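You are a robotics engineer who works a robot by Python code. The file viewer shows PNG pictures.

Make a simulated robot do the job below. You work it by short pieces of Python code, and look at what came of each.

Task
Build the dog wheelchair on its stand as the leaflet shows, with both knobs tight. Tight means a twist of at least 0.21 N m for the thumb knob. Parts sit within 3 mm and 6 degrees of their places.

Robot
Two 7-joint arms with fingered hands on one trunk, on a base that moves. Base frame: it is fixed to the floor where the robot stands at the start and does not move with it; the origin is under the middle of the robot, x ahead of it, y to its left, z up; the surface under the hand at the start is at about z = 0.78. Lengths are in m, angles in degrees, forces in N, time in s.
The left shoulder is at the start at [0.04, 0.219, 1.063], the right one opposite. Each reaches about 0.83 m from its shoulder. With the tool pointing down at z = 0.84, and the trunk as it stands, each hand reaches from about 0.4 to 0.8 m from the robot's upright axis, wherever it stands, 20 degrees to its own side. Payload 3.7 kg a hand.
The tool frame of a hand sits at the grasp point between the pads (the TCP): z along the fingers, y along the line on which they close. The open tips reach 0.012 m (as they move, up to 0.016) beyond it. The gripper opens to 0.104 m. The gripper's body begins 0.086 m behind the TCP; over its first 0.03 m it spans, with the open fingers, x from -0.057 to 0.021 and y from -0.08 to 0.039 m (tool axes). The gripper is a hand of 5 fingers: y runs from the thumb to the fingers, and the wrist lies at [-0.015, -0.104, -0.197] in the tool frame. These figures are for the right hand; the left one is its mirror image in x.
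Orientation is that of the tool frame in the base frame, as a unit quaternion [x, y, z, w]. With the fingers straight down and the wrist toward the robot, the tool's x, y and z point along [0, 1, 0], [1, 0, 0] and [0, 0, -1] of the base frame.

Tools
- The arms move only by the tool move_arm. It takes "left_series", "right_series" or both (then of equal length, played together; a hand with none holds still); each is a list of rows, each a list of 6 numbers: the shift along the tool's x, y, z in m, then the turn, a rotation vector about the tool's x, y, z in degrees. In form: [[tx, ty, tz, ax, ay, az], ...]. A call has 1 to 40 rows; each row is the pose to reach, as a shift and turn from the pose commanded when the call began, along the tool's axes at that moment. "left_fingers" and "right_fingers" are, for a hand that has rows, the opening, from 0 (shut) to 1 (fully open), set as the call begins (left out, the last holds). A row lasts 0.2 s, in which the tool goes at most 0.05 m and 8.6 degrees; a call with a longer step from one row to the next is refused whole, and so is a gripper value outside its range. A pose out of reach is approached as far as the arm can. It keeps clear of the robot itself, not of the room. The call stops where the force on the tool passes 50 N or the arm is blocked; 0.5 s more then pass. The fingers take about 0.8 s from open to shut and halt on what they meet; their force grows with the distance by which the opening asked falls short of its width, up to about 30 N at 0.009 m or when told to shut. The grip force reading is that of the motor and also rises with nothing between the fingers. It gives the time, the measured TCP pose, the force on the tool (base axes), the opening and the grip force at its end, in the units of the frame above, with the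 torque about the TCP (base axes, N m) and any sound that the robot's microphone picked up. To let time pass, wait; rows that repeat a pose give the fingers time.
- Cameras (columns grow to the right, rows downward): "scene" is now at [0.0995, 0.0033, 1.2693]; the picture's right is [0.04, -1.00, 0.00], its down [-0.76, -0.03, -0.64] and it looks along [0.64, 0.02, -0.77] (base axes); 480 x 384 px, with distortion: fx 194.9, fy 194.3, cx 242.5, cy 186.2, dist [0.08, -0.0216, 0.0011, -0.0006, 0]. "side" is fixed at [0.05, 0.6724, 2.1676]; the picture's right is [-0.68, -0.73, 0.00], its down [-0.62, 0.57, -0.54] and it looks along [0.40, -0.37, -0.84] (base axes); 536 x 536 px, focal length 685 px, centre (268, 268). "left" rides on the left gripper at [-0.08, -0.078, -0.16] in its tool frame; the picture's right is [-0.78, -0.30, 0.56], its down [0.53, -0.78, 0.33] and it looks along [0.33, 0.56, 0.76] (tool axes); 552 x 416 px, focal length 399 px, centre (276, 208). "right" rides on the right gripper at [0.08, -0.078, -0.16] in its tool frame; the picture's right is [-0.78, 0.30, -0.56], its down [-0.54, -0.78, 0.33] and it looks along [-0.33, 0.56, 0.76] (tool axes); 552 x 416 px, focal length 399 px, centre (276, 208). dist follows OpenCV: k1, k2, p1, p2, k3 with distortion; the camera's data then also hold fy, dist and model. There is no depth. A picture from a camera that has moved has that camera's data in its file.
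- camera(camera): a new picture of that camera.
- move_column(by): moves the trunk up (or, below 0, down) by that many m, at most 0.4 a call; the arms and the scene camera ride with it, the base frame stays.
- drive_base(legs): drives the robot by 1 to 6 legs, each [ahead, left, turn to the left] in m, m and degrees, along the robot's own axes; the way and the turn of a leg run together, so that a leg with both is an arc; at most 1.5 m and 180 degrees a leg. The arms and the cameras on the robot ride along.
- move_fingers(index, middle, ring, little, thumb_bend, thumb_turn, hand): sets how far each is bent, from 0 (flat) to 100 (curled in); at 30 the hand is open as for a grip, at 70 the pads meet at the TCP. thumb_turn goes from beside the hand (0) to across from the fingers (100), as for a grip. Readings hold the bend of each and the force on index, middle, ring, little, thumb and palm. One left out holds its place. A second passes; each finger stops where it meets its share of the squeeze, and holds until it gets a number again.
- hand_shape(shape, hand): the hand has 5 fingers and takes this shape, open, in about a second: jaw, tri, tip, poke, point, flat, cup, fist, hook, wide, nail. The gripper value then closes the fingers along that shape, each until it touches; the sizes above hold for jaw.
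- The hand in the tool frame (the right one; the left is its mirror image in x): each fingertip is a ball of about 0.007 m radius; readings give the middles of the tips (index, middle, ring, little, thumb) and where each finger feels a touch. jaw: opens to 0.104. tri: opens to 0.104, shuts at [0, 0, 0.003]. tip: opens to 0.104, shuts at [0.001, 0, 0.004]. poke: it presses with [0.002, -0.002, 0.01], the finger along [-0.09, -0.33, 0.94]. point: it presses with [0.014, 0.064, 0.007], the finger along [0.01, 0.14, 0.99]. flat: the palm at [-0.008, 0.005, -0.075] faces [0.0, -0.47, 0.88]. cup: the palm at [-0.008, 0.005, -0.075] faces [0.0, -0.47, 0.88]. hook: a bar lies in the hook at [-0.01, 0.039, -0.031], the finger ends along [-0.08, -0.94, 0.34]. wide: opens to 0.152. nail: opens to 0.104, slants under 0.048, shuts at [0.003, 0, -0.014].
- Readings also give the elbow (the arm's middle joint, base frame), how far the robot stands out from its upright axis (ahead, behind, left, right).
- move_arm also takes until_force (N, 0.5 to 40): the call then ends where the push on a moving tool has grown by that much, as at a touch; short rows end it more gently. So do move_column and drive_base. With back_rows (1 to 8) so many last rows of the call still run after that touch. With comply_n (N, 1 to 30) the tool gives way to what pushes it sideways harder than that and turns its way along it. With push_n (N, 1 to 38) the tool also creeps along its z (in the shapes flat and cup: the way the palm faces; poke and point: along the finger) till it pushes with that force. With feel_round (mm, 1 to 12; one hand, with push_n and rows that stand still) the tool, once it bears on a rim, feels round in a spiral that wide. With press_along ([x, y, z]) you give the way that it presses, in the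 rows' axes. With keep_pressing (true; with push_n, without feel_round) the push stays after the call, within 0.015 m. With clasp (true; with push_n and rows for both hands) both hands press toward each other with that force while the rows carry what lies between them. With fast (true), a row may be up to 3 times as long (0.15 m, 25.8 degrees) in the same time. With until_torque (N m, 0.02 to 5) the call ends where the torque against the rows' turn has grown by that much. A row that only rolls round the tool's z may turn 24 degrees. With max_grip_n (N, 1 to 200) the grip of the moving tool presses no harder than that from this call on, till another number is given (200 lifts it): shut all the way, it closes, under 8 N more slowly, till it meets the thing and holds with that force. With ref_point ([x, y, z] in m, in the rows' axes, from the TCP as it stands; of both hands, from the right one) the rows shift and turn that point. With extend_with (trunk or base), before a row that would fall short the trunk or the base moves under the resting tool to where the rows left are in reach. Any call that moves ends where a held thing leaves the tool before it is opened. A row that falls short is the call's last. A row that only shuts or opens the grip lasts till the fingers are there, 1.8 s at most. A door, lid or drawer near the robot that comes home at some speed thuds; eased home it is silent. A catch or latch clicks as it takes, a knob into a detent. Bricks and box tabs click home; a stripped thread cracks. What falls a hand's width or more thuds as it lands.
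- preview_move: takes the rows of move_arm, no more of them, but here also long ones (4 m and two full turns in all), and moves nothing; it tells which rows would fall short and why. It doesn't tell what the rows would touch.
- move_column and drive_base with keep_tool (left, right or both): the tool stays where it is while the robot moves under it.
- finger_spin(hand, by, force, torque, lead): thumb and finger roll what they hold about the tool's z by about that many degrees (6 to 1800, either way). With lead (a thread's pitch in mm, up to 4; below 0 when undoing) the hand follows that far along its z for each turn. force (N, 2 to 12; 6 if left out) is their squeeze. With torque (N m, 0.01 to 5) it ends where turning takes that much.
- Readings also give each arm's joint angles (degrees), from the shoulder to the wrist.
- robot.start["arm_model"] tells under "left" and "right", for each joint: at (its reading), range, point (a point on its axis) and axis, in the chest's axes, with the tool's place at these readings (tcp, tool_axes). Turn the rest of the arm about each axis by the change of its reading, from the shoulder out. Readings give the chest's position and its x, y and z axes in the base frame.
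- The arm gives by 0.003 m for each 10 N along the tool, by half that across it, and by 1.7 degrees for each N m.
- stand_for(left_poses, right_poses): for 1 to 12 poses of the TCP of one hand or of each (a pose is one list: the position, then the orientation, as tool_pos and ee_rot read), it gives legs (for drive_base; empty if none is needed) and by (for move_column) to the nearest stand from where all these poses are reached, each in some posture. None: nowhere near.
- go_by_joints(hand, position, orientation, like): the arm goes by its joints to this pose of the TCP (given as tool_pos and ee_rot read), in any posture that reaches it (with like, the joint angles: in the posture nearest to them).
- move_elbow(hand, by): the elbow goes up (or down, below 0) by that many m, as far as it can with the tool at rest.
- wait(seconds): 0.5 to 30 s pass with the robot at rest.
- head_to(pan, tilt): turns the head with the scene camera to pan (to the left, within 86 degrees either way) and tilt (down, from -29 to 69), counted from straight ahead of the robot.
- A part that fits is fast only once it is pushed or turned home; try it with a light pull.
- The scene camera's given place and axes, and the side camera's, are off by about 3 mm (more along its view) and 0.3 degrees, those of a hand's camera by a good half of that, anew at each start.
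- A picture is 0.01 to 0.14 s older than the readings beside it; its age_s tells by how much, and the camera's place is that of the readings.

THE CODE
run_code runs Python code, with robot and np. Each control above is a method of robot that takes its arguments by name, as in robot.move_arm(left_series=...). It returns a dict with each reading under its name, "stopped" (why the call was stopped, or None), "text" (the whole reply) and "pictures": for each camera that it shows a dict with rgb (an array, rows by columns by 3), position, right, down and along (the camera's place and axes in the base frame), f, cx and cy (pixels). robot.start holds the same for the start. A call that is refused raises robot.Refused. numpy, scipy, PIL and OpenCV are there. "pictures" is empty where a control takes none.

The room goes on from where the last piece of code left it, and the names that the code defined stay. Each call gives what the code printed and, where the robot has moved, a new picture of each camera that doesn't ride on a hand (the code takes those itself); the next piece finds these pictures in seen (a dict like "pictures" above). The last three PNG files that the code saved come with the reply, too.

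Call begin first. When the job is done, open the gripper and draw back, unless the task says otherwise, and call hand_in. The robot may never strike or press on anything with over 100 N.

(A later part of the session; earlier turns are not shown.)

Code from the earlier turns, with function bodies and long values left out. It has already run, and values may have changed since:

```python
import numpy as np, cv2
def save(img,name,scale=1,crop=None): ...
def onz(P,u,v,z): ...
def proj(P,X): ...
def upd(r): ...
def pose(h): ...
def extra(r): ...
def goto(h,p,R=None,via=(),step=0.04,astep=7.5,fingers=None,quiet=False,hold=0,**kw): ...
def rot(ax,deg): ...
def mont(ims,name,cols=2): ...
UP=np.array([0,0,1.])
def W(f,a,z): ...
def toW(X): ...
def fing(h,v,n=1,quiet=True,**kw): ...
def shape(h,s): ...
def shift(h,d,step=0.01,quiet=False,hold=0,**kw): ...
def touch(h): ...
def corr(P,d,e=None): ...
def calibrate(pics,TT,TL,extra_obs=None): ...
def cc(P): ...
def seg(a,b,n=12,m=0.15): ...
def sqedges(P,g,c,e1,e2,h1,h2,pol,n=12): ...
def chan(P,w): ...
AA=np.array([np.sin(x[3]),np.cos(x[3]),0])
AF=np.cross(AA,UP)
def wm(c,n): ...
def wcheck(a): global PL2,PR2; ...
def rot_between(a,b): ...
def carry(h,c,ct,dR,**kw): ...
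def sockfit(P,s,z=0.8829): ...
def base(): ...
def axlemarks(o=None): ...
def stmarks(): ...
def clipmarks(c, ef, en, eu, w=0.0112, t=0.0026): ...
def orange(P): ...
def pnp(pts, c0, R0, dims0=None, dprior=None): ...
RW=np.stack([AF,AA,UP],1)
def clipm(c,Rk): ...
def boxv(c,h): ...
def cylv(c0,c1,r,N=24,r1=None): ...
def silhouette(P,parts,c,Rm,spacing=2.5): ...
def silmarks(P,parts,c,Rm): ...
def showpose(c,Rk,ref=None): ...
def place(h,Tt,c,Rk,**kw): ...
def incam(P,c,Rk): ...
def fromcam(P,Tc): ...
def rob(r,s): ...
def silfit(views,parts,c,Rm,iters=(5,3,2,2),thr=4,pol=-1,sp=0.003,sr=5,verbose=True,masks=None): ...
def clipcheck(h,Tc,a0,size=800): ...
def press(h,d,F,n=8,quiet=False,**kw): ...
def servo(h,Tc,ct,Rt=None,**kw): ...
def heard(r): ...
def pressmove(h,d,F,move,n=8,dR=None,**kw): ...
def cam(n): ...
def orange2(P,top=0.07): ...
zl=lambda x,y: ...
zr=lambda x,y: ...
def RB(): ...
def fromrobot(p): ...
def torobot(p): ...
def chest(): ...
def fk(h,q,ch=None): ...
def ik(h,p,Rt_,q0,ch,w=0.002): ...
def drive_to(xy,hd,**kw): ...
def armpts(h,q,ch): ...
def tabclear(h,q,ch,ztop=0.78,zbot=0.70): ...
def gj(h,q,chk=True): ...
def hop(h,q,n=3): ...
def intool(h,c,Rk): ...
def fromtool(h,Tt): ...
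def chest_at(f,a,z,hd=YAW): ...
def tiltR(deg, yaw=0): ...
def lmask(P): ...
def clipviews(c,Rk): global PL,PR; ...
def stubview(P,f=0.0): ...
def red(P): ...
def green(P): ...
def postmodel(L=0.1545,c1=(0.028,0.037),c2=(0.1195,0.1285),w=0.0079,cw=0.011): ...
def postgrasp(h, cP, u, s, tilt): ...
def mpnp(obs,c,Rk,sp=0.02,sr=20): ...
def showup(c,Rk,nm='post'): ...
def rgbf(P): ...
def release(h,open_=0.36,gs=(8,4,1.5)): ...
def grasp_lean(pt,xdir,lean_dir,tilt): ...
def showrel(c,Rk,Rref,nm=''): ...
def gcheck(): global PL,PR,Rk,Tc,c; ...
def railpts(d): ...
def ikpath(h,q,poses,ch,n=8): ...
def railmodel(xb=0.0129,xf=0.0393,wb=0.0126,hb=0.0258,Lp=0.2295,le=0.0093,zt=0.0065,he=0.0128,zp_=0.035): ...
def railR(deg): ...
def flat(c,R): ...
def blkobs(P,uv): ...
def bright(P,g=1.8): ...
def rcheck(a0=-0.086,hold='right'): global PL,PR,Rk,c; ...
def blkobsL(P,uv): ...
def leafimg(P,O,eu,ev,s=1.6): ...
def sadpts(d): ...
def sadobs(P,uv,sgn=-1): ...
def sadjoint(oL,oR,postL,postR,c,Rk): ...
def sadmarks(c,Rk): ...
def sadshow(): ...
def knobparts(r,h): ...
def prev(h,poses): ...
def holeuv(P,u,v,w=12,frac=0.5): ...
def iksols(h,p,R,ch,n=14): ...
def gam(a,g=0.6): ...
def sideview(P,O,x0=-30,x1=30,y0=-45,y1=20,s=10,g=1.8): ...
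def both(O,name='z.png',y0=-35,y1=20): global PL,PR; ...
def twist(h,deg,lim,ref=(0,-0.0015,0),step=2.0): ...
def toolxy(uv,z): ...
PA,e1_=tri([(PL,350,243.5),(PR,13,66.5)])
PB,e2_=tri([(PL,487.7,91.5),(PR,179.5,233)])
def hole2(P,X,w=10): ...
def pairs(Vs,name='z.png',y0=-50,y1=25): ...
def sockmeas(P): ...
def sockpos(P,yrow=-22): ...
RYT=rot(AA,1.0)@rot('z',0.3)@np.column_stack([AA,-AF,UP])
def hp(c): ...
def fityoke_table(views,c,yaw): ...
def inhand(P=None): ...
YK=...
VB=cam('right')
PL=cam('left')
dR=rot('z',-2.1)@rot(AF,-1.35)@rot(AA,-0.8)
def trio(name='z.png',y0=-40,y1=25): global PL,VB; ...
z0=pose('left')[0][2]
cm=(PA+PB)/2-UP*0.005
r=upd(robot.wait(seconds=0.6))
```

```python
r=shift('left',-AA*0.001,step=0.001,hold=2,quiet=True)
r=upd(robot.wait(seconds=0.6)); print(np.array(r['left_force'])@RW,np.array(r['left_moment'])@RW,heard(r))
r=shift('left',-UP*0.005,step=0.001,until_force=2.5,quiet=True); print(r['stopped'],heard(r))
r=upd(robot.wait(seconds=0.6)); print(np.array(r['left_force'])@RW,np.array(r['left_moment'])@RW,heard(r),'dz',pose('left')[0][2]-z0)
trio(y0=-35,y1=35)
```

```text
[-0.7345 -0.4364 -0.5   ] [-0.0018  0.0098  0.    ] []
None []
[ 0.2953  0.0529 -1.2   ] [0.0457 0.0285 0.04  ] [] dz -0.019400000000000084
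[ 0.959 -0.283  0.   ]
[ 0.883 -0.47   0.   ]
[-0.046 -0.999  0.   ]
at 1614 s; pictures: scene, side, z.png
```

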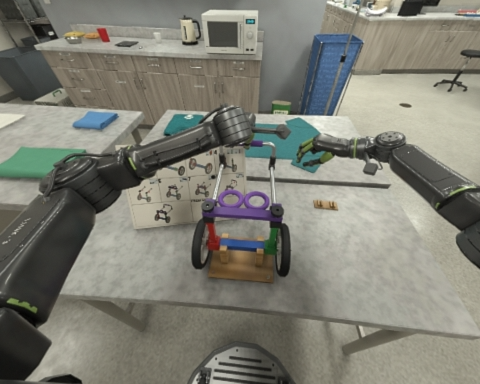

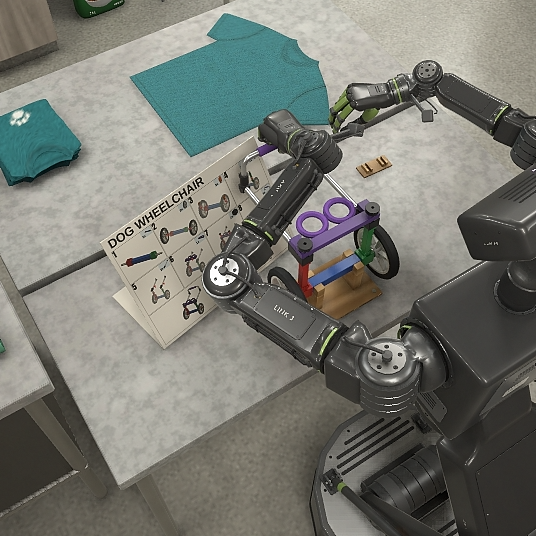

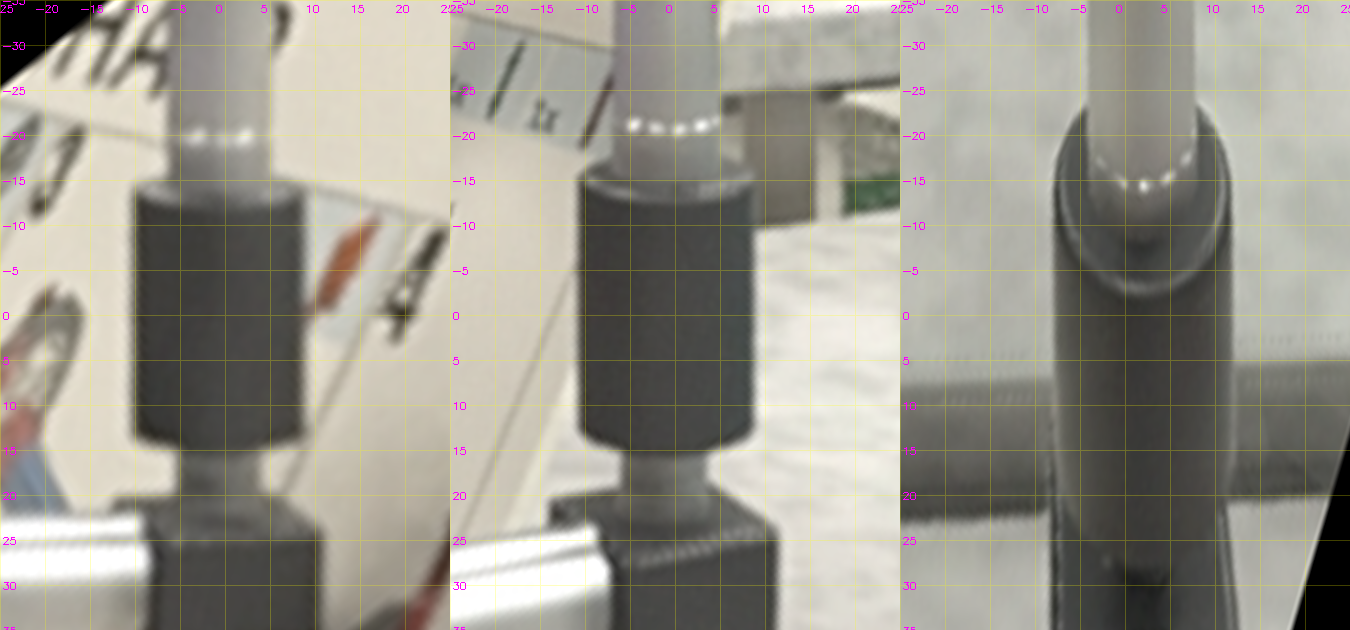

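```python
r=shift('left',-UP*0.012,step=0.001,until_force=2.5,quiet=True); print(r['stopped'],heard(r))
r=upd(robot.wait(seconds=0.6)); print(np.array(r['left_force'])@RW,np.array(r['left_moment'])@RW,heard(r),'dz',pose('left')[0][2]-z0)
trio(y0=-30,y1=40)
```

```text
stopped in row 12 (left hand): the force on the tool changed by as much as was asked; the commanded pose now lies on the row's line, as far along as the tool got []
[0.52   0.4996 1.9   ] [ 0.0331 -0.0144 -0.01  ] [] dz -0.028699999999999948
[ 0.959 -0.283  0.   ]
[ 0.883 -0.47   0.   ]
[-0.059 -0.998  0.   ]
at 1618 s; pictures: scene, side, z.png
```

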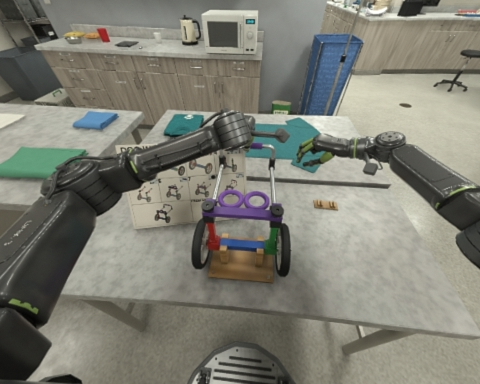

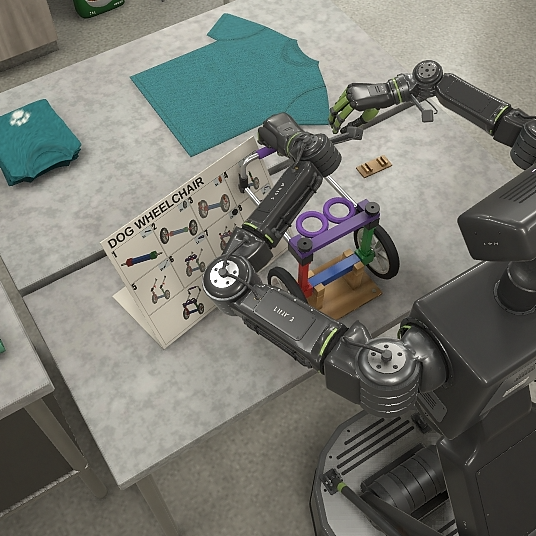

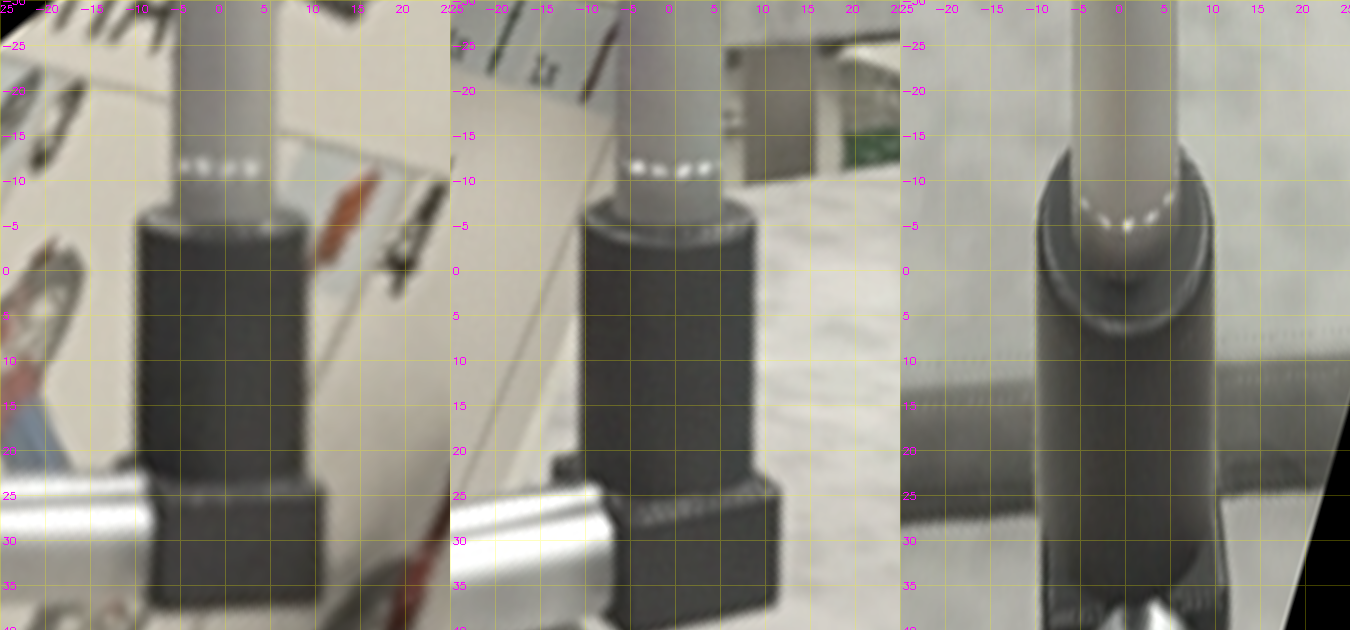

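```python
snapped=False
for F in (3.5,5.0):
    r=press('left',-UP,F,n=6,quiet=True); h=heard(r)
    r=upd(robot.wait(seconds=0.5)); print(F,h,heard(r),np.array(r['left_force'])@RW,'dz',pose('left')[0][2]-z0,r['left_finger forces'])
    if h or heard(r): break
trio(y0=-30,y1=40)
```

```text
3.5 [] [] [1.1988 0.1133 2.7   ] dz -0.029099999999999904 [4.4, 5.5, 0.0, 0.0, 8.4, 0.0]
5.0 [] [] [ 1.9482 -0.6668  4.6   ] dz -0.029199999999999893 [4.8, 5.9, 0.0, 0.0, 8.0, 0.0]
[ 0.959 -0.283  0.   ]
[ 0.882 -0.471  0.   ]
[-0.056 -0.998  0.   ]
at 1622 s; pictures: scene, side, z.png
```

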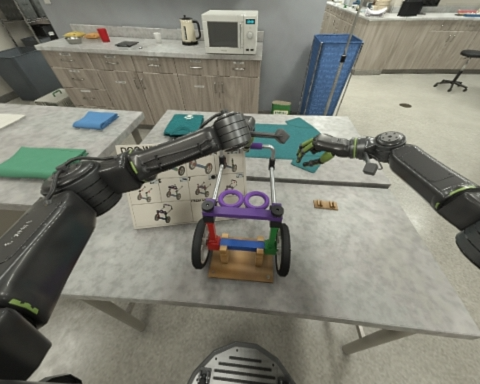

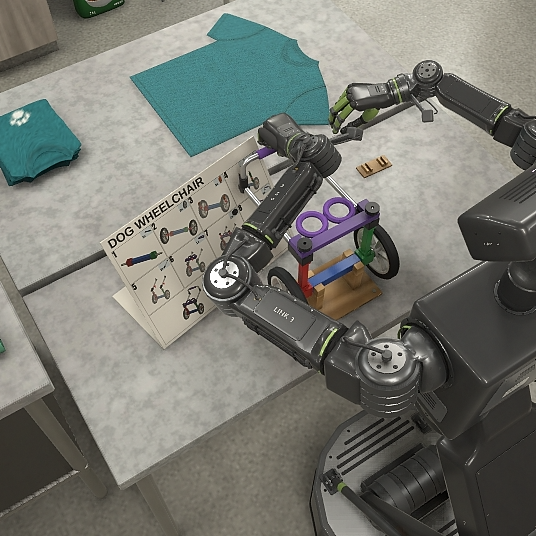

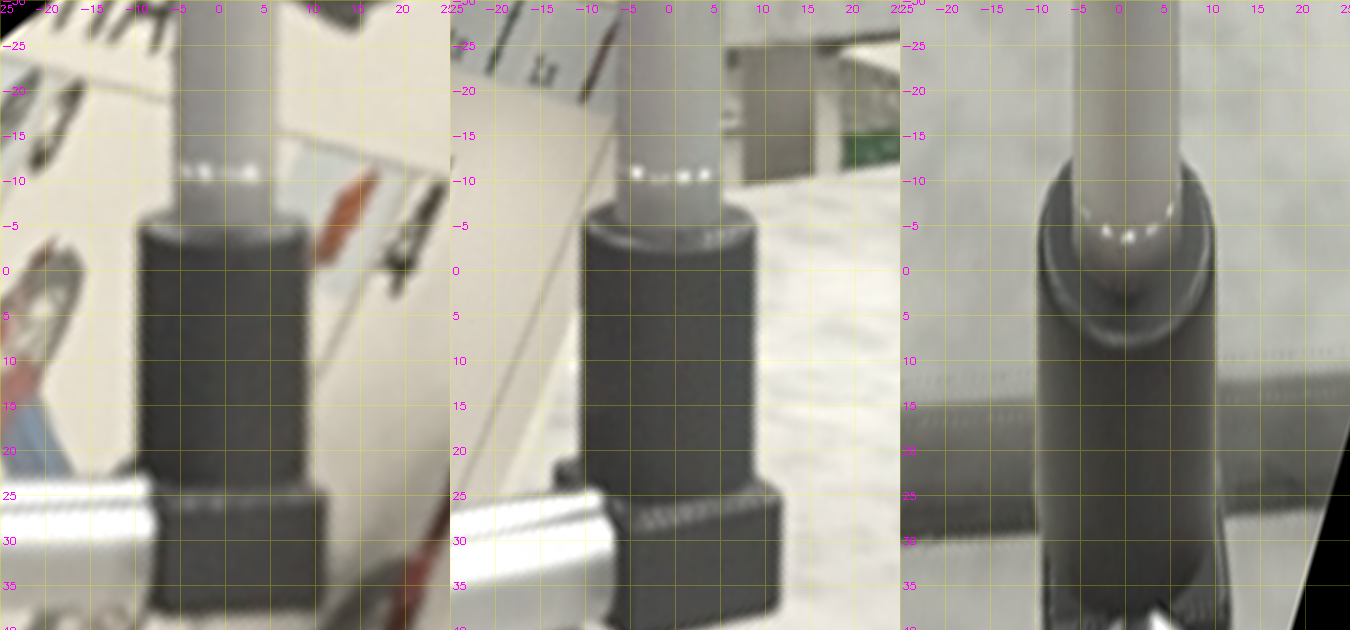

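```python
r=shift('left',UP*0.002,step=0.001,hold=1,quiet=True)
r=upd(robot.wait(seconds=0.6)); print(np.array(r['left_force'])@RW,heard(r),'dz',pose('left')[0][2]-z0)
VB0=cam('right')
r=shift('left',UP*0.0035,step=0.001,until_force=2.0,quiet=True); print(r['stopped'],heard(r))
r=upd(robot.wait(seconds=0.6)); print(np.array(r['left_force'])@RW,heard(r),'dz',pose('left')[0][2]-z0)
VB=cam('right'); pairs([VB0,VB],y0=-30,y1=40)
```

```text
[ 1.287  -0.3789  1.8   ] [] dz -0.028200000000000003
None []
[0.2953 0.0529 0.2   ] [] dz -0.02540000000000009
[ 0.959 -0.283  0.   ]
[ 0.882 -0.47   0.   ]
[ 0.959 -0.283  0.   ]
[ 0.883 -0.47   0.   ]
at 1625 s; pictures: scene, side, z.png
```

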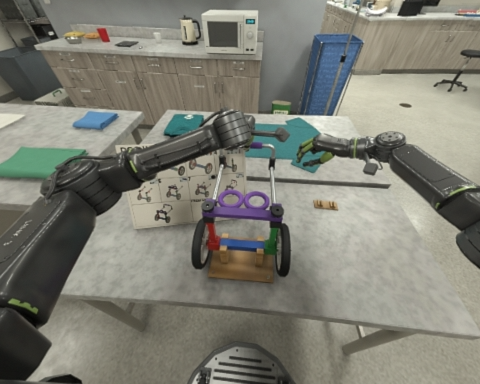

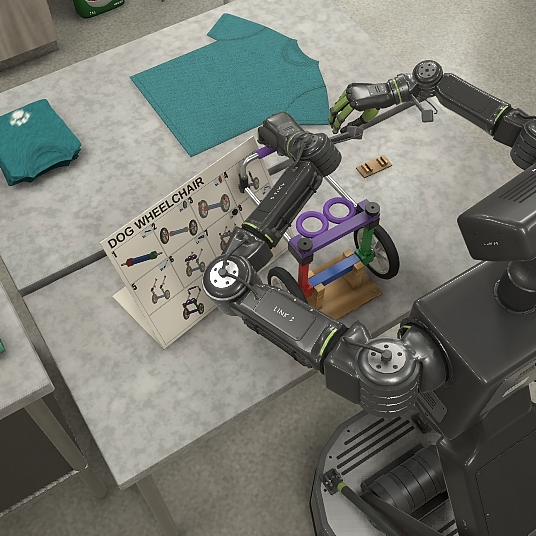

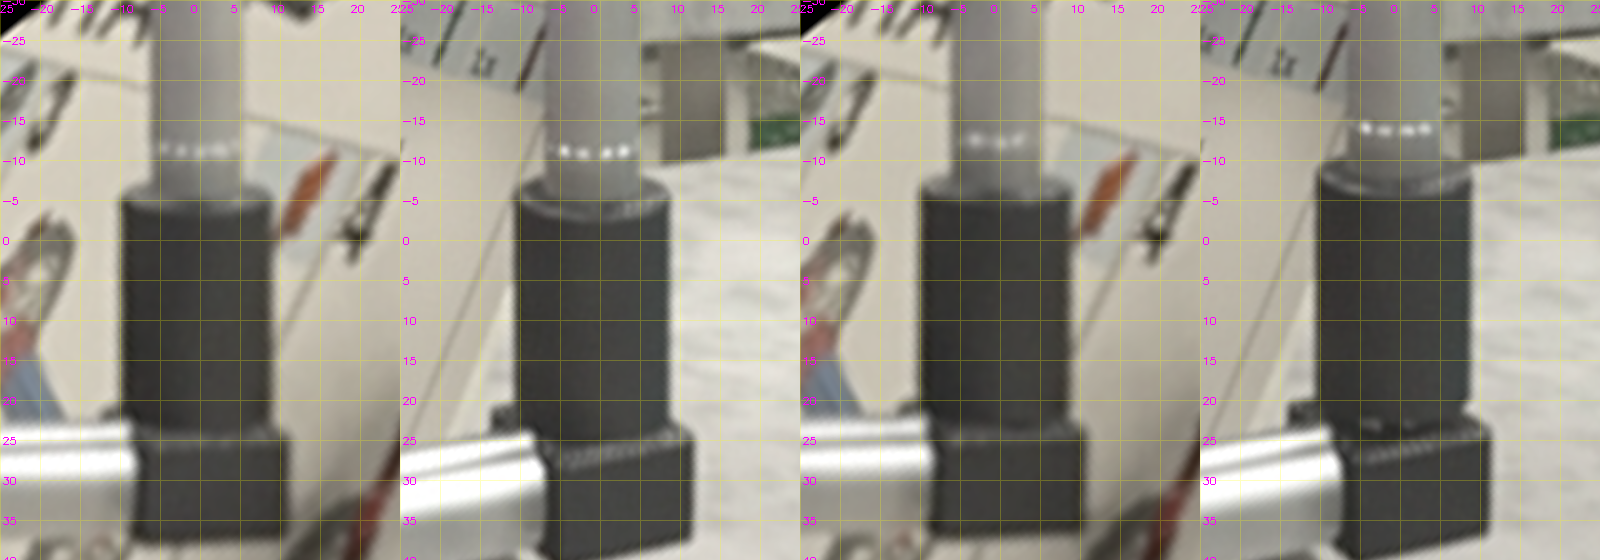

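```python
r=shift('left',-UP*0.005,step=0.001,until_force=2.5,quiet=True); print(heard(r))
for F in (5.0,6.5,8.0,10.0):
    r=press('left',-UP,F,n=6,quiet=True); h=heard(r)
    r=upd(robot.wait(seconds=0.5)); dz=pose('left')[0][2]-z0
    print(F,h,heard(r),(np.array(r['left_force'])@RW).round(1),'dz',round(dz,4),r['left_finger forces'])
    if h or heard(r) or dz<-0.034: break
trio(y0=-30,y1=40)
```

```text
[]
5.0 [] [] [1.2 0.3 4. ] dz -0.0292 [4.6, 5.8, 0.0, 0.0, 8.2, 0.0]
6.5 [] [] [ 1.8 -0.4  5. ] dz -0.0302 [5.3, 6.5, 0.0, 0.0, 7.9, 0.0]
8.0 [] [] [1.7 0.4 6.9] dz -0.0307 [5.8, 6.9, 0.0, 0.0, 7.7, 0.0]
10.0 [] [] [1.9 1.3 8. ] dz -0.0319 [5.3, 6.3, 0.0, 0.0, 6.7, 0.0]
[ 0.959 -0.283  0.   ]
[ 0.883 -0.47   0.   ]
[-0.063 -0.998  0.   ]
at 1634 s; pictures: scene, side, z.png
```

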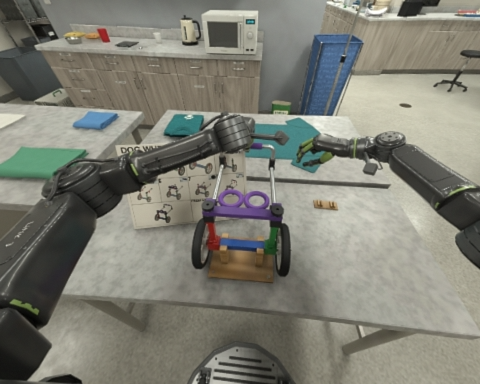

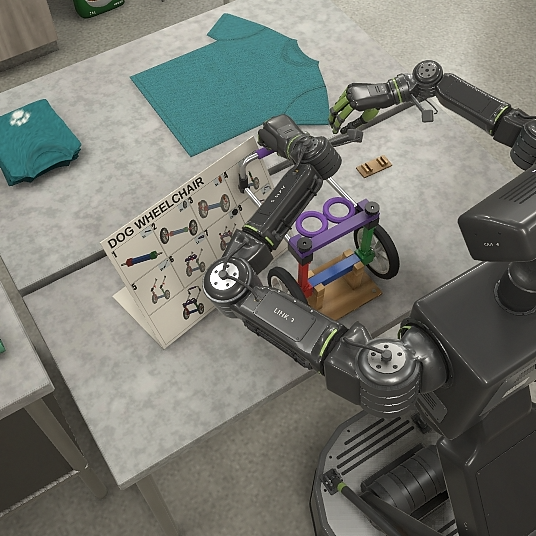

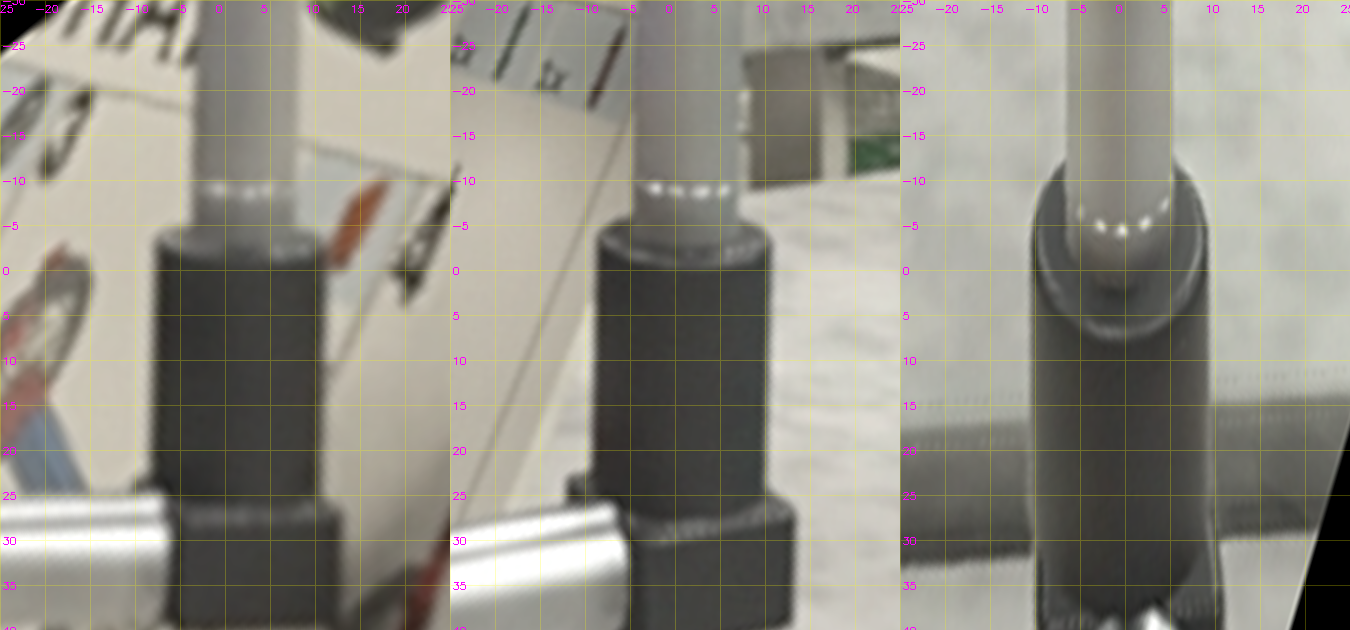

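```python
r=shift('left',UP*0.0045,step=0.001,hold=1,quiet=True); print(heard(r))
r=upd(robot.wait(seconds=0.5)); print((np.array(r['left_force'])@RW).round(1),'dz',pose('left')[0][2]-z0)
r=fing('left',0.36,n=3,max_grip_n=200); print(heard(r),r['left_force'],r['left_finger forces'])
trio(y0=-30,y1=40); save(PL,'r.png',scale=1.5)
```

```text
[]
[1.3 0.1 4. ] dz -0.030999999999999917
[] [0.4, -0.3, -0.7] [0.1, 0.0, 0.0, 0.0, 0.1, 0.0]
[ 0.96  -0.282  0.   ]
[ 0.884 -0.468  0.   ]
[-0.069 -0.998  0.   ]
at 1637 s; pictures: scene, side, z.png, r.png
```

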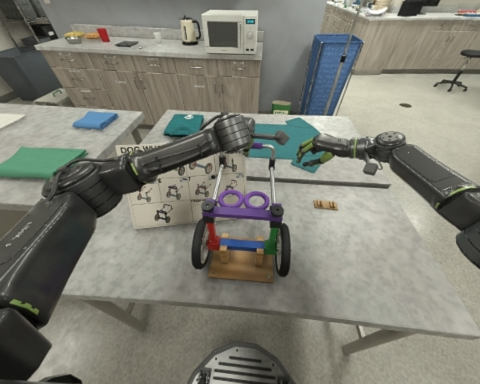

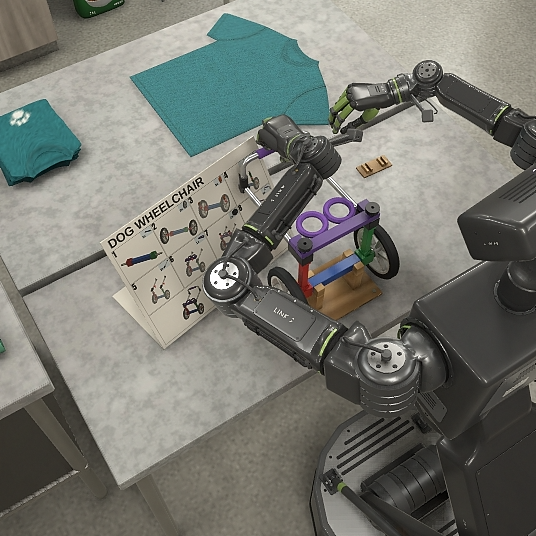

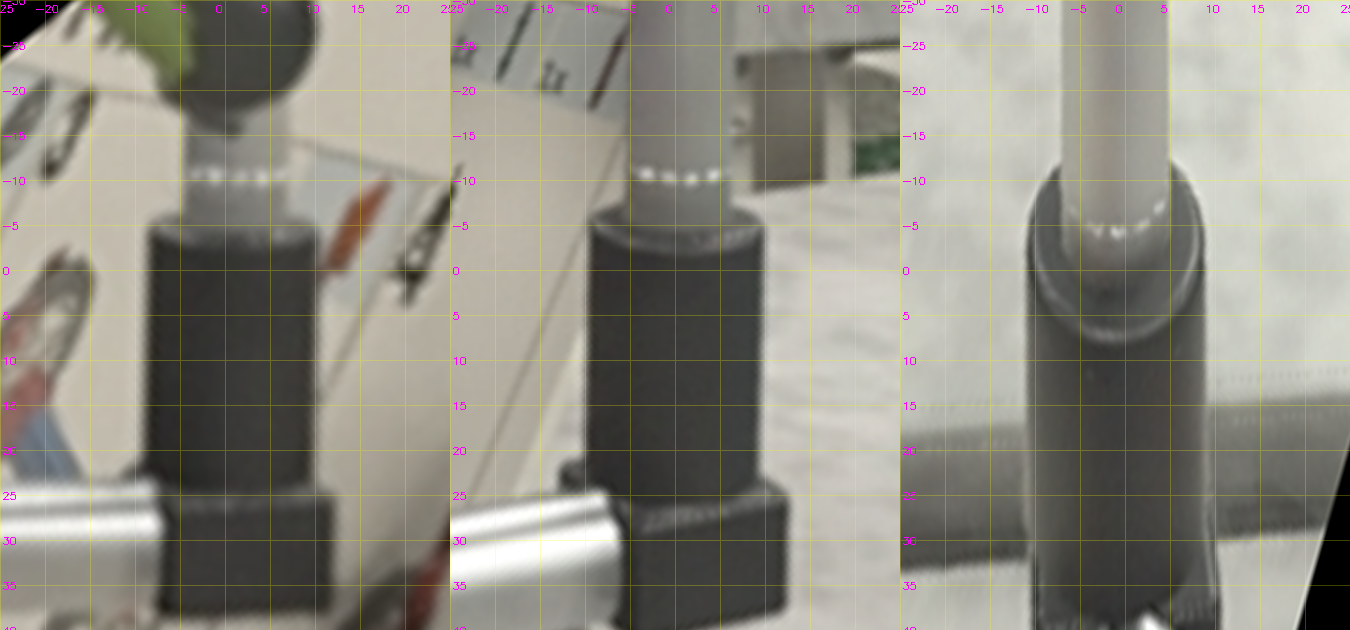

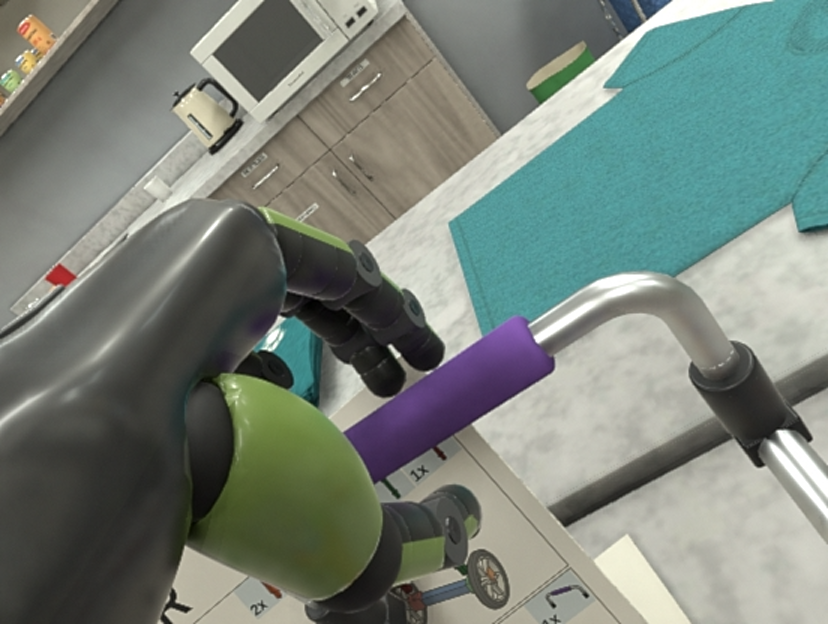

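```python
p,R=pose('left'); PL=cam('left')
c6,R6=silfit([(PL,rgbf(PL)),(VB,rgbf(VB))],YK,W(0.2375,0.005,1.0665),RYT,iters=(8,5,3,2),pol=0,thr=8,sp=0.003,sr=2); print(toW(c6),(RW.T@R6).round(3))
r=shift('left',-R[:,2]*0.035,step=0.012,quiet=True)
shape('left','tip'); fing('left',0.32,n=3,max_grip_n=200)
Rt_=tiltR(15,0)
gr=c6-R6[:,0]*0.060-Rt_[:,2]*0.004
r=goto('left',gr-Rt_[:,2]*0.025,Rt_,step=0.015,hold=1,quiet=True); extra(r)
PL=cam('left'); p,R=pose('left')
c7,R7=silfit([(PL,rgbf(PL))],YK,c6,R6,iters=(6,4,2),pol=0,thr=8,sp=0.003,sr=0.5); print(toW(c7))
gr=c7-R7[:,0]*0.060-Rt_[:,2]*0.004
r=goto('left',gr,Rt_,step=0.005,hold=1,until_force=2)
PL=cam('left'); VB=cam('right'); mont([PL['rgb'],VB['rgb']],'r.png')
```

```text
sil n [156, 137] med 0.22
[0.235  0.006  1.0664] [[-0.003 -1.     0.002]
 [ 1.    -0.003 -0.001]
 [ 0.001  0.002  1.   ]]
>> left joints allow a turn about the tool's z of: [110.0, -70.0]
sil n [80] med 0.3
[0.2337 0.0035 1.0679]
left pos [ 0.7726 -0.0968  1.0706] q [0.76, 0.637, 0.084, 0.101] F [-0.3, 0.9, -0.6] M [-0.04, 0.0, 0.01] gap 0.0352 grip 0.0 ff [0.0, 0.0, 0.0, 0.0, 0.0, 0.1] J [81.6, 8.2, -70.6, 80.0, 30.4, -84.3, 64.3]
>> left joints allow a turn about the tool's z of: [110.0, -70.0]
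at 1644 s; pictures: scene, side, r.png
```

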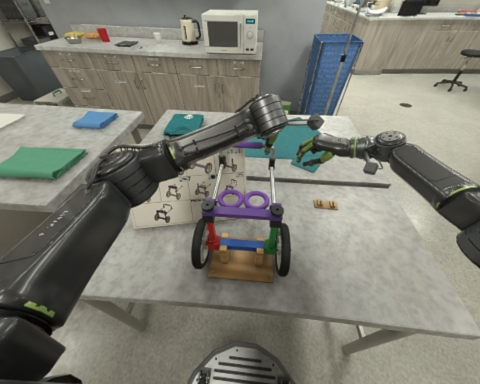

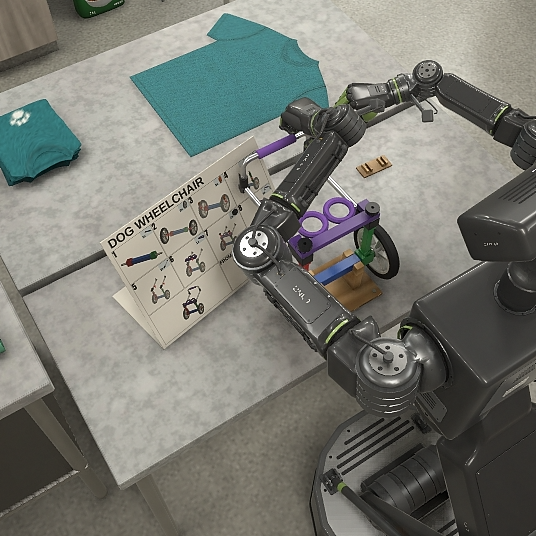

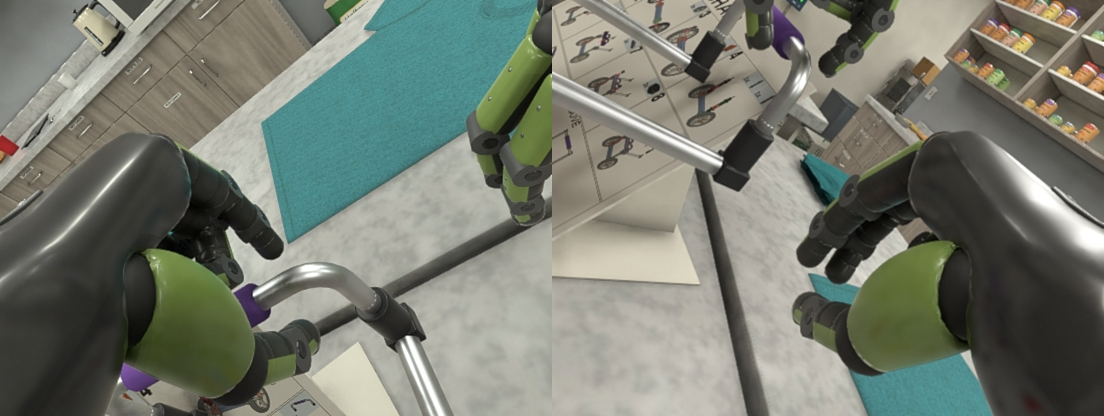

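```python
r=fing('left',0,n=2,max_grip_n=5,quiet=False); touch('left')
r=fing('left',0,n=2,max_grip_n=12,quiet=False); touch('left')
r=upd(robot.move_fingers(hand='left',little=100)); z1=pose('left')[0][2]
for F in (5.0,8.0,10.0,11.0):
    r=press('left',-UP,F,n=6,quiet=True); h=heard(r)
    r=upd(robot.wait(seconds=0.5)); dz=pose('left')[0][2]-z1
    print(F,h,heard(r),(np.array(r['left_force'])@RW).round(1),'dz',round(dz,4),r['left_finger forces'])
    if h or heard(r) or dz<-0.0065: break
VB=cam('right'); pairs([VB],y0=-30,y1=40)
```

```text
left pos [ 0.7725 -0.0968  1.0709] q [0.76, 0.637, 0.083, 0.1] F [0.5, 0.1, -0.3] M [0.01, 0.01, 0.03] gap 0.0098 grip 4.9 ff [4.1, 0.0, 0.0, 0.0, 4.1, 0.1] J [81.6, 8.1, -70.5, 80.0, 30.4, -84.3, 64.3]
>> left joints allow a turn about the tool's z of: [110.0, -70.0]
['left_touch: [[-0.0009, 0.0043, 0.0047], -, -, -, [0.0004, -0.0086, 0.003]]'] [[-1.4, 9.1, 4.1], [9.2, -3.0, -54.3], [24.9, -6.8, -62.9], [35.0, -7.9, -67.9], [0.7, -14.0, 2.6]]
left pos [ 0.7725 -0.0965  1.0709] q [0.76, 0.637, 0.084, 0.101] F [0.9, 0.9, 0.7] M [0.0, -0.01, 0.02] gap 0.0078 grip 11.7 ff [10.4, 0.1, 0.1, 0.0, 10.3, 0.1] J [81.6, 8.1, -70.5, 80.0, 30.4, -84.4, 64.4]
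>> left joints allow a turn about the tool's z of: [110.0, -70.0]
['left_touch: [[-0.002, 0.0042, 0.0045], -, -, -, [-0.0016, -0.0083, 0.0029]]'] [[-1.7, 9.0, 3.5], [10.0, -2.4, -58.0], [24.8, -4.2, -64.8], [37.3, -6.3, -70.0], [-1.0, -13.2, 2.4]]
5.0 [] [] [1.3 0.7 4. ] dz -0.0019 [12.3, 0.1, 0.0, 0.0, 10.2, 0.1]
8.0 [] [] [2.2 1.4 7.5] dz -0.0025 [13.1, 0.0, 0.0, 0.0, 10.2, 0.0]
10.0 [] [] [ 1.  -0.1 -0.5] dz -0.011 [0.3, 0.0, 0.0, 0.1, 0.0, 0.1]
[ 0.96  -0.282  0.   ]
[ 0.884 -0.468  0.   ]
at 1654 s; pictures: scene, side, z.png
```

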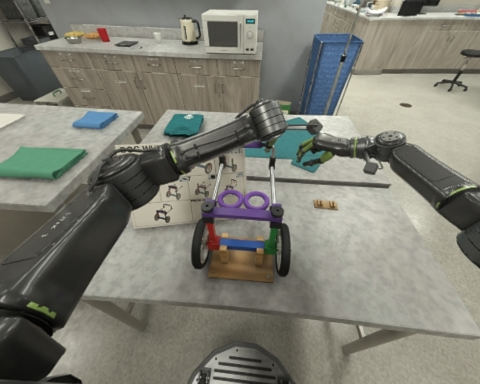

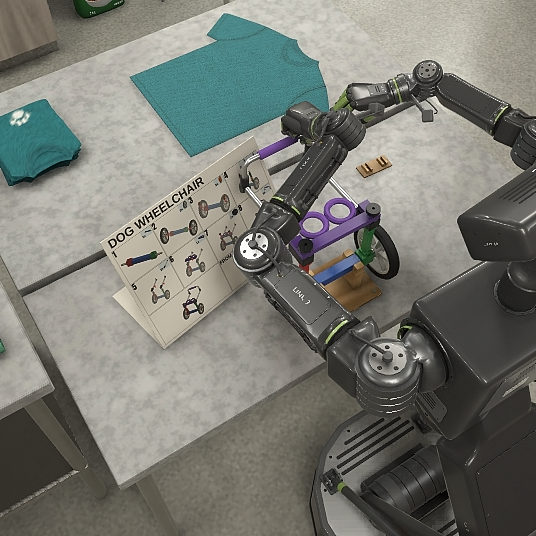

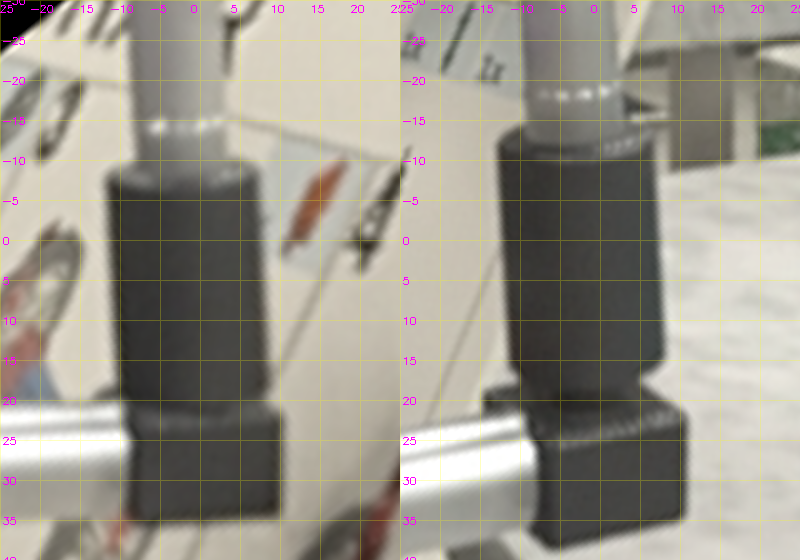

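```python
PL0=cam('left'); touch('left')
r=fing('left',0.40,n=3,max_grip_n=200); print(heard(r),r['left_force'],r['left_finger forces'])
p,R=pose('left'); r=shift('left',-R[:,2]*0.035,step=0.008,quiet=True); print(heard(r))
VB=cam('right'); pairs([VB],y0=-30,y1=40); PL=cam('left'); mont([PL0['rgb'],PL['rgb']],'r.png')
```

```text
['left_touch: [[-0.0046, 0.006, -0.0128], -, -, -, -]'] [[-2.8, 2.7, 1.5], [9.4, -3.5, -57.3], [26.1, -3.8, -65.0], [36.8, -9.1, -67.7], [0.9, -6.9, 1.0]]
[] [-0.1, -0.4, -0.3] [0.1, 0.1, 0.1, 0.0, 0.0, 0.0]
[]
[ 0.96  -0.281  0.   ]
[ 0.883 -0.468  0.   ]
at 1657 s; pictures: scene, side, z.png, r.png
```

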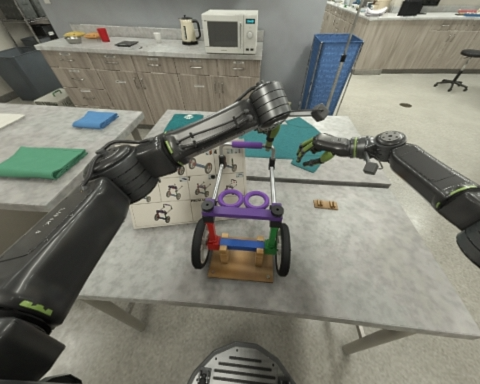

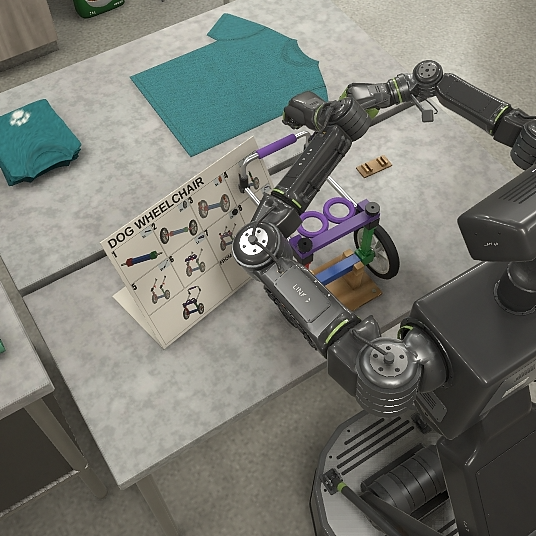

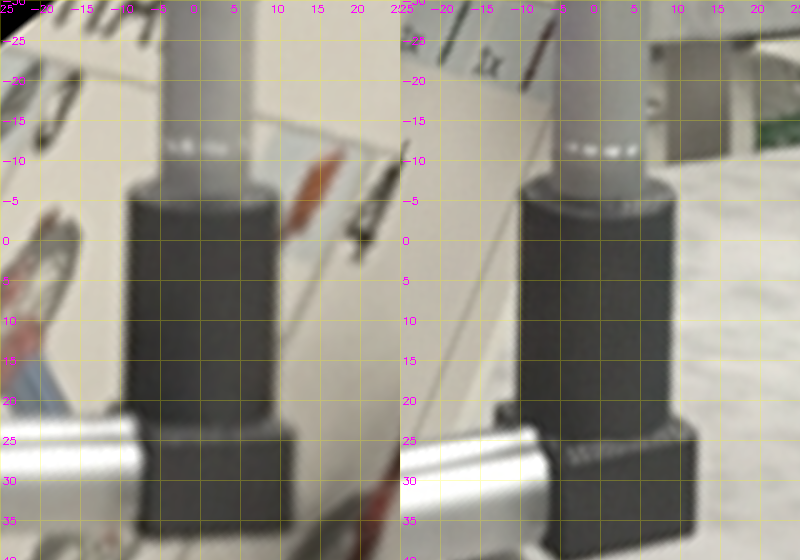

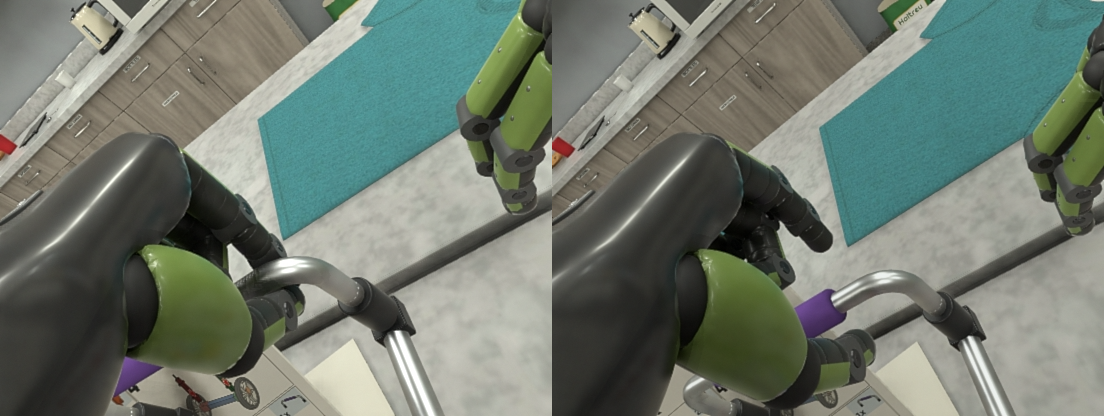

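```python
shape('left','tri'); fing('left',0.40,n=3,max_grip_n=200)
Rt_=tiltR(18,0)
gr=c6+R6[:,0]*0.033-Rt_[:,2]*0.0045
r=goto('left',gr-Rt_[:,2]*0.03,Rt_,step=0.015,hold=1,quiet=True); extra(r)
PL=cam('left'); VB=cam('right')
c7,R7=silfit([(PL,rgbf(PL))],YK,c6,R6,iters=(6,4,2),pol=0,thr=8,sp=0.003,sr=0.5); print(toW(c7))
gr=c7+R7[:,0]*0.033-Rt_[:,2]*0.0045+Rt_[:,1]*0.001
r=goto('left',gr,Rt_,step=0.005,hold=1,until_force=2,quiet=True); print(r['stopped'])
r=fing('left',0,n=2,max_grip_n=5,quiet=False); touch('left')
r=fing('left',0,n=2,max_grip_n=13,quiet=False); touch('left')
r=upd(robot.move_fingers(hand='left',little=100)); z1=pose('left')[0][2]
ff=r['left_finger forces']
if min(ff[0],ff[1])>3:
  for F in (5.0,8.0,10.0):
    r=press('left',-UP,F,n=6,quiet=True); h=heard(r)
    r=upd(robot.wait(seconds=0.5)); dz=pose('left')[0][2]-z1
    print(F,h,heard(r),(np.array(r['left_force'])@RW).round(1),'dz',round(dz,4),r['left_finger forces'])
    if h or heard(r) or dz<-0.005: break
VB=cam('right'); pairs([VB],y0=-30,y1=40)
```

```text
>> left joints allow a turn about the tool's z of: [130.0, -110.0]
sil n [199] med 0.17
[0.2358 0.0044 1.0677]
None
left pos [ 0.7904 -0.006   1.0717] q [0.76, 0.631, 0.101, 0.121] F [-0.4, 0.4, 0.2] M [0.03, 0.01, -0.02] gap 0.0162 grip 5.2 ff [2.4, 2.4, 0.0, 0.1, 4.8, 0.0] J [77.2, 23.6, -67.1, 92.7, 29.7, -80.8, 60.6]
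>> left joints allow a turn about the tool's z of: [120.0, -110.0]
['left_touch: [[-0.01, 0.008, 0.0053], [0.0088, 0.0085, 0.005], -, -, [-0.0001, -0.0104, 0.0042]]'] [[-9.3, 14.2, 3.7], [9.1, 13.3, 4.0], [24.9, -7.1, -58.6], [36.1, -8.0, -65.3], [0.0, -17.0, 3.7]]
left pos [ 0.7913 -0.0069  1.0719] q [0.76, 0.631, 0.101, 0.121] F [-0.2, 0.0, 0.7] M [-0.01, -0.02, 0.03] gap 0.0141 grip 12.9 ff [6.5, 5.8, 0.1, 0.0, 12.3, 0.1] J [77.2, 23.6, -67.1, 92.7, 29.7, -80.8, 60.6]
>> left joints allow a turn about the tool's z of: [120.0, -110.0]
['left_touch: [[-0.0082, 0.0075, 0.004], [0.009, 0.0078, 0.0036], -, -, [0.0, -0.0119, 0.0038]]'] [[-8.7, 13.1, 4.3], [9.2, 13.2, 4.0], [25.1, -5.9, -64.4], [37.1, -6.6, -70.5], [0.0, -17.0, 3.7]]
5.0 [] [] [0.7 1.  5.1] dz -0.0012 [7.4, 7.1, 0.1, 0.1, 12.3, 0.1]
8.0 [] [] [ 1.1 -0.3  7.1] dz -0.002 [8.1, 7.8, 0.0, 0.0, 12.4, 0.0]
10.0 [] [] [1.5 0.5 9.7] dz -0.0028 [8.5, 8.2, 0.1, 0.0, 12.9, 0.0]
[ 0.959 -0.285  0.   ]
[ 0.88  -0.474  0.   ]
at 1673 s; pictures: scene, side, z.png
```

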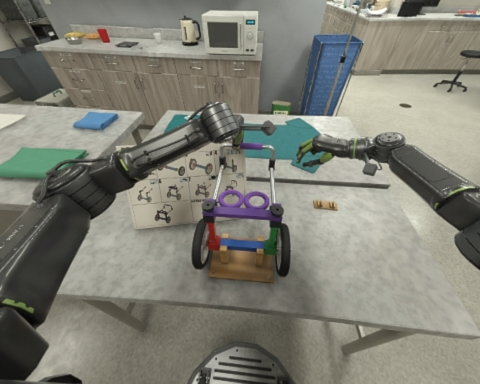

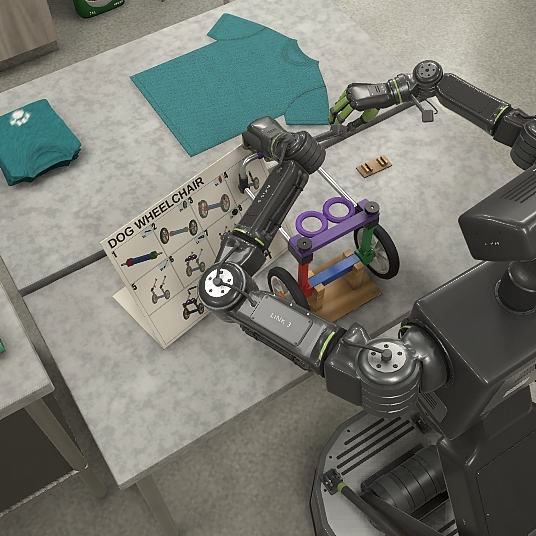

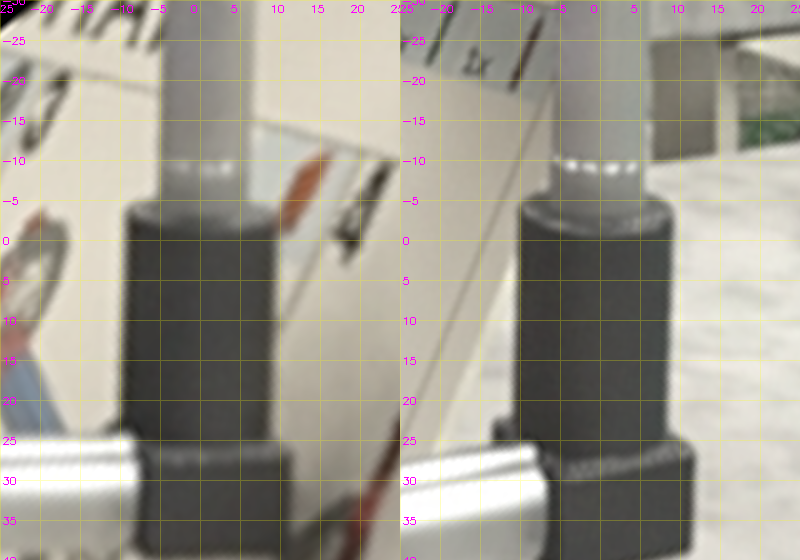

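```python
def mf(h,t=0.8):
    r=upd(robot.wait(seconds=t)); return np.array(r[h+'_force'])@RW, heard(r)
for i in range(8):
    f_,h=mf('left',0.6); print(f_.round(1),h,round(pose('left')[0][2]-z1,4))
    if f_[2]<1.2: break
    r=shift('left',UP*min(0.003,max(0.0008,(f_[2]-0.5)*0.00045)),step=0.001,hold=1,quiet=True); 
    if heard(r): print(heard(r))
def tshift(Pa,Pb,u,v,w=10,s=4):
    A=cv2.resize(Pa['rgb'][v-w:v+w+1,u-w:u+w+1].astype(np.float32),None,fx=10,fy=10,interpolation=cv2.INTER_CUBIC)
    B=cv2.resize(Pb['rgb'][v-w-s:v+w+s+1,u-w-s:u+w+s+1].astype(np.float32),None,fx=10,fy=10,interpolation=cv2.INTER_CUBIC)
    m=cv2.matchTemplate(B,A,cv2.TM_CCOEFF_NORMED); j,i=np.unravel_index(m.argmax(),m.shape); return (i/10-s,j/10-s)
def sideW(Pa,Pb,X,w=7):
    u,v=np.round(proj(Pa,X)[0]+[-1.5,1.2]).astype(int); du,dv=tshift(Pa,Pb,u,v,w)
    return ((onz(Pa,u+du,v+dv,X[2])-onz(Pa,u,v,X[2]))@RW*1000)[:2].round(1)
D0=cam('side'); a0=toW(pose('left')[0]); print(a0)
pts={'knobG':W(0.004,-0.085,1.04),'hubG':W(0,-0.085,0.88),'blockR':W(0.235,-0.08,0.995)}
for i in range(3):
    r=shift('left',-AA*0.001,step=0.001,hold=1,quiet=True); h=heard(r)
    f_,h2=mf('left',1.0); D1=cam('side')
    print('hand',((toW(pose('left')[0])-a0)*1000).round(1),'F',f_.round(1),h,h2,{k:sideW(D0,D1,X).tolist() for k,X in pts.items()})
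    if f_[1]>1.5 or h or h2: break
```

```text
[ 1.6  0.5 10.2] [] -0.0028
[0.8 0.5 6.5] [] -0.0019
[ 0.6 -0.4  3. ] [] -0.0007
[0.4 0.7 3.3] [] -0.0007
[ 0.4 -0.3  0.3] [] -0.0006
[0.2361 0.0367 1.0713]
hand [-0.2 -0.3 -0.2] F [0.  0.9 3.2] [] [] {'knobG': [0.3, 0.0], 'hubG': [0.0, 0.0], 'blockR': [-0.5, 0.3]}
hand [-0.2 -2.3  0.7] F [-0.3  2.3  1.6] [] [] {'knobG': [0.0, 0.0], 'hubG': [0.0, 0.0], 'blockR': [0.8, -3.3]}
at 1682 s; pictures: scene, side
```

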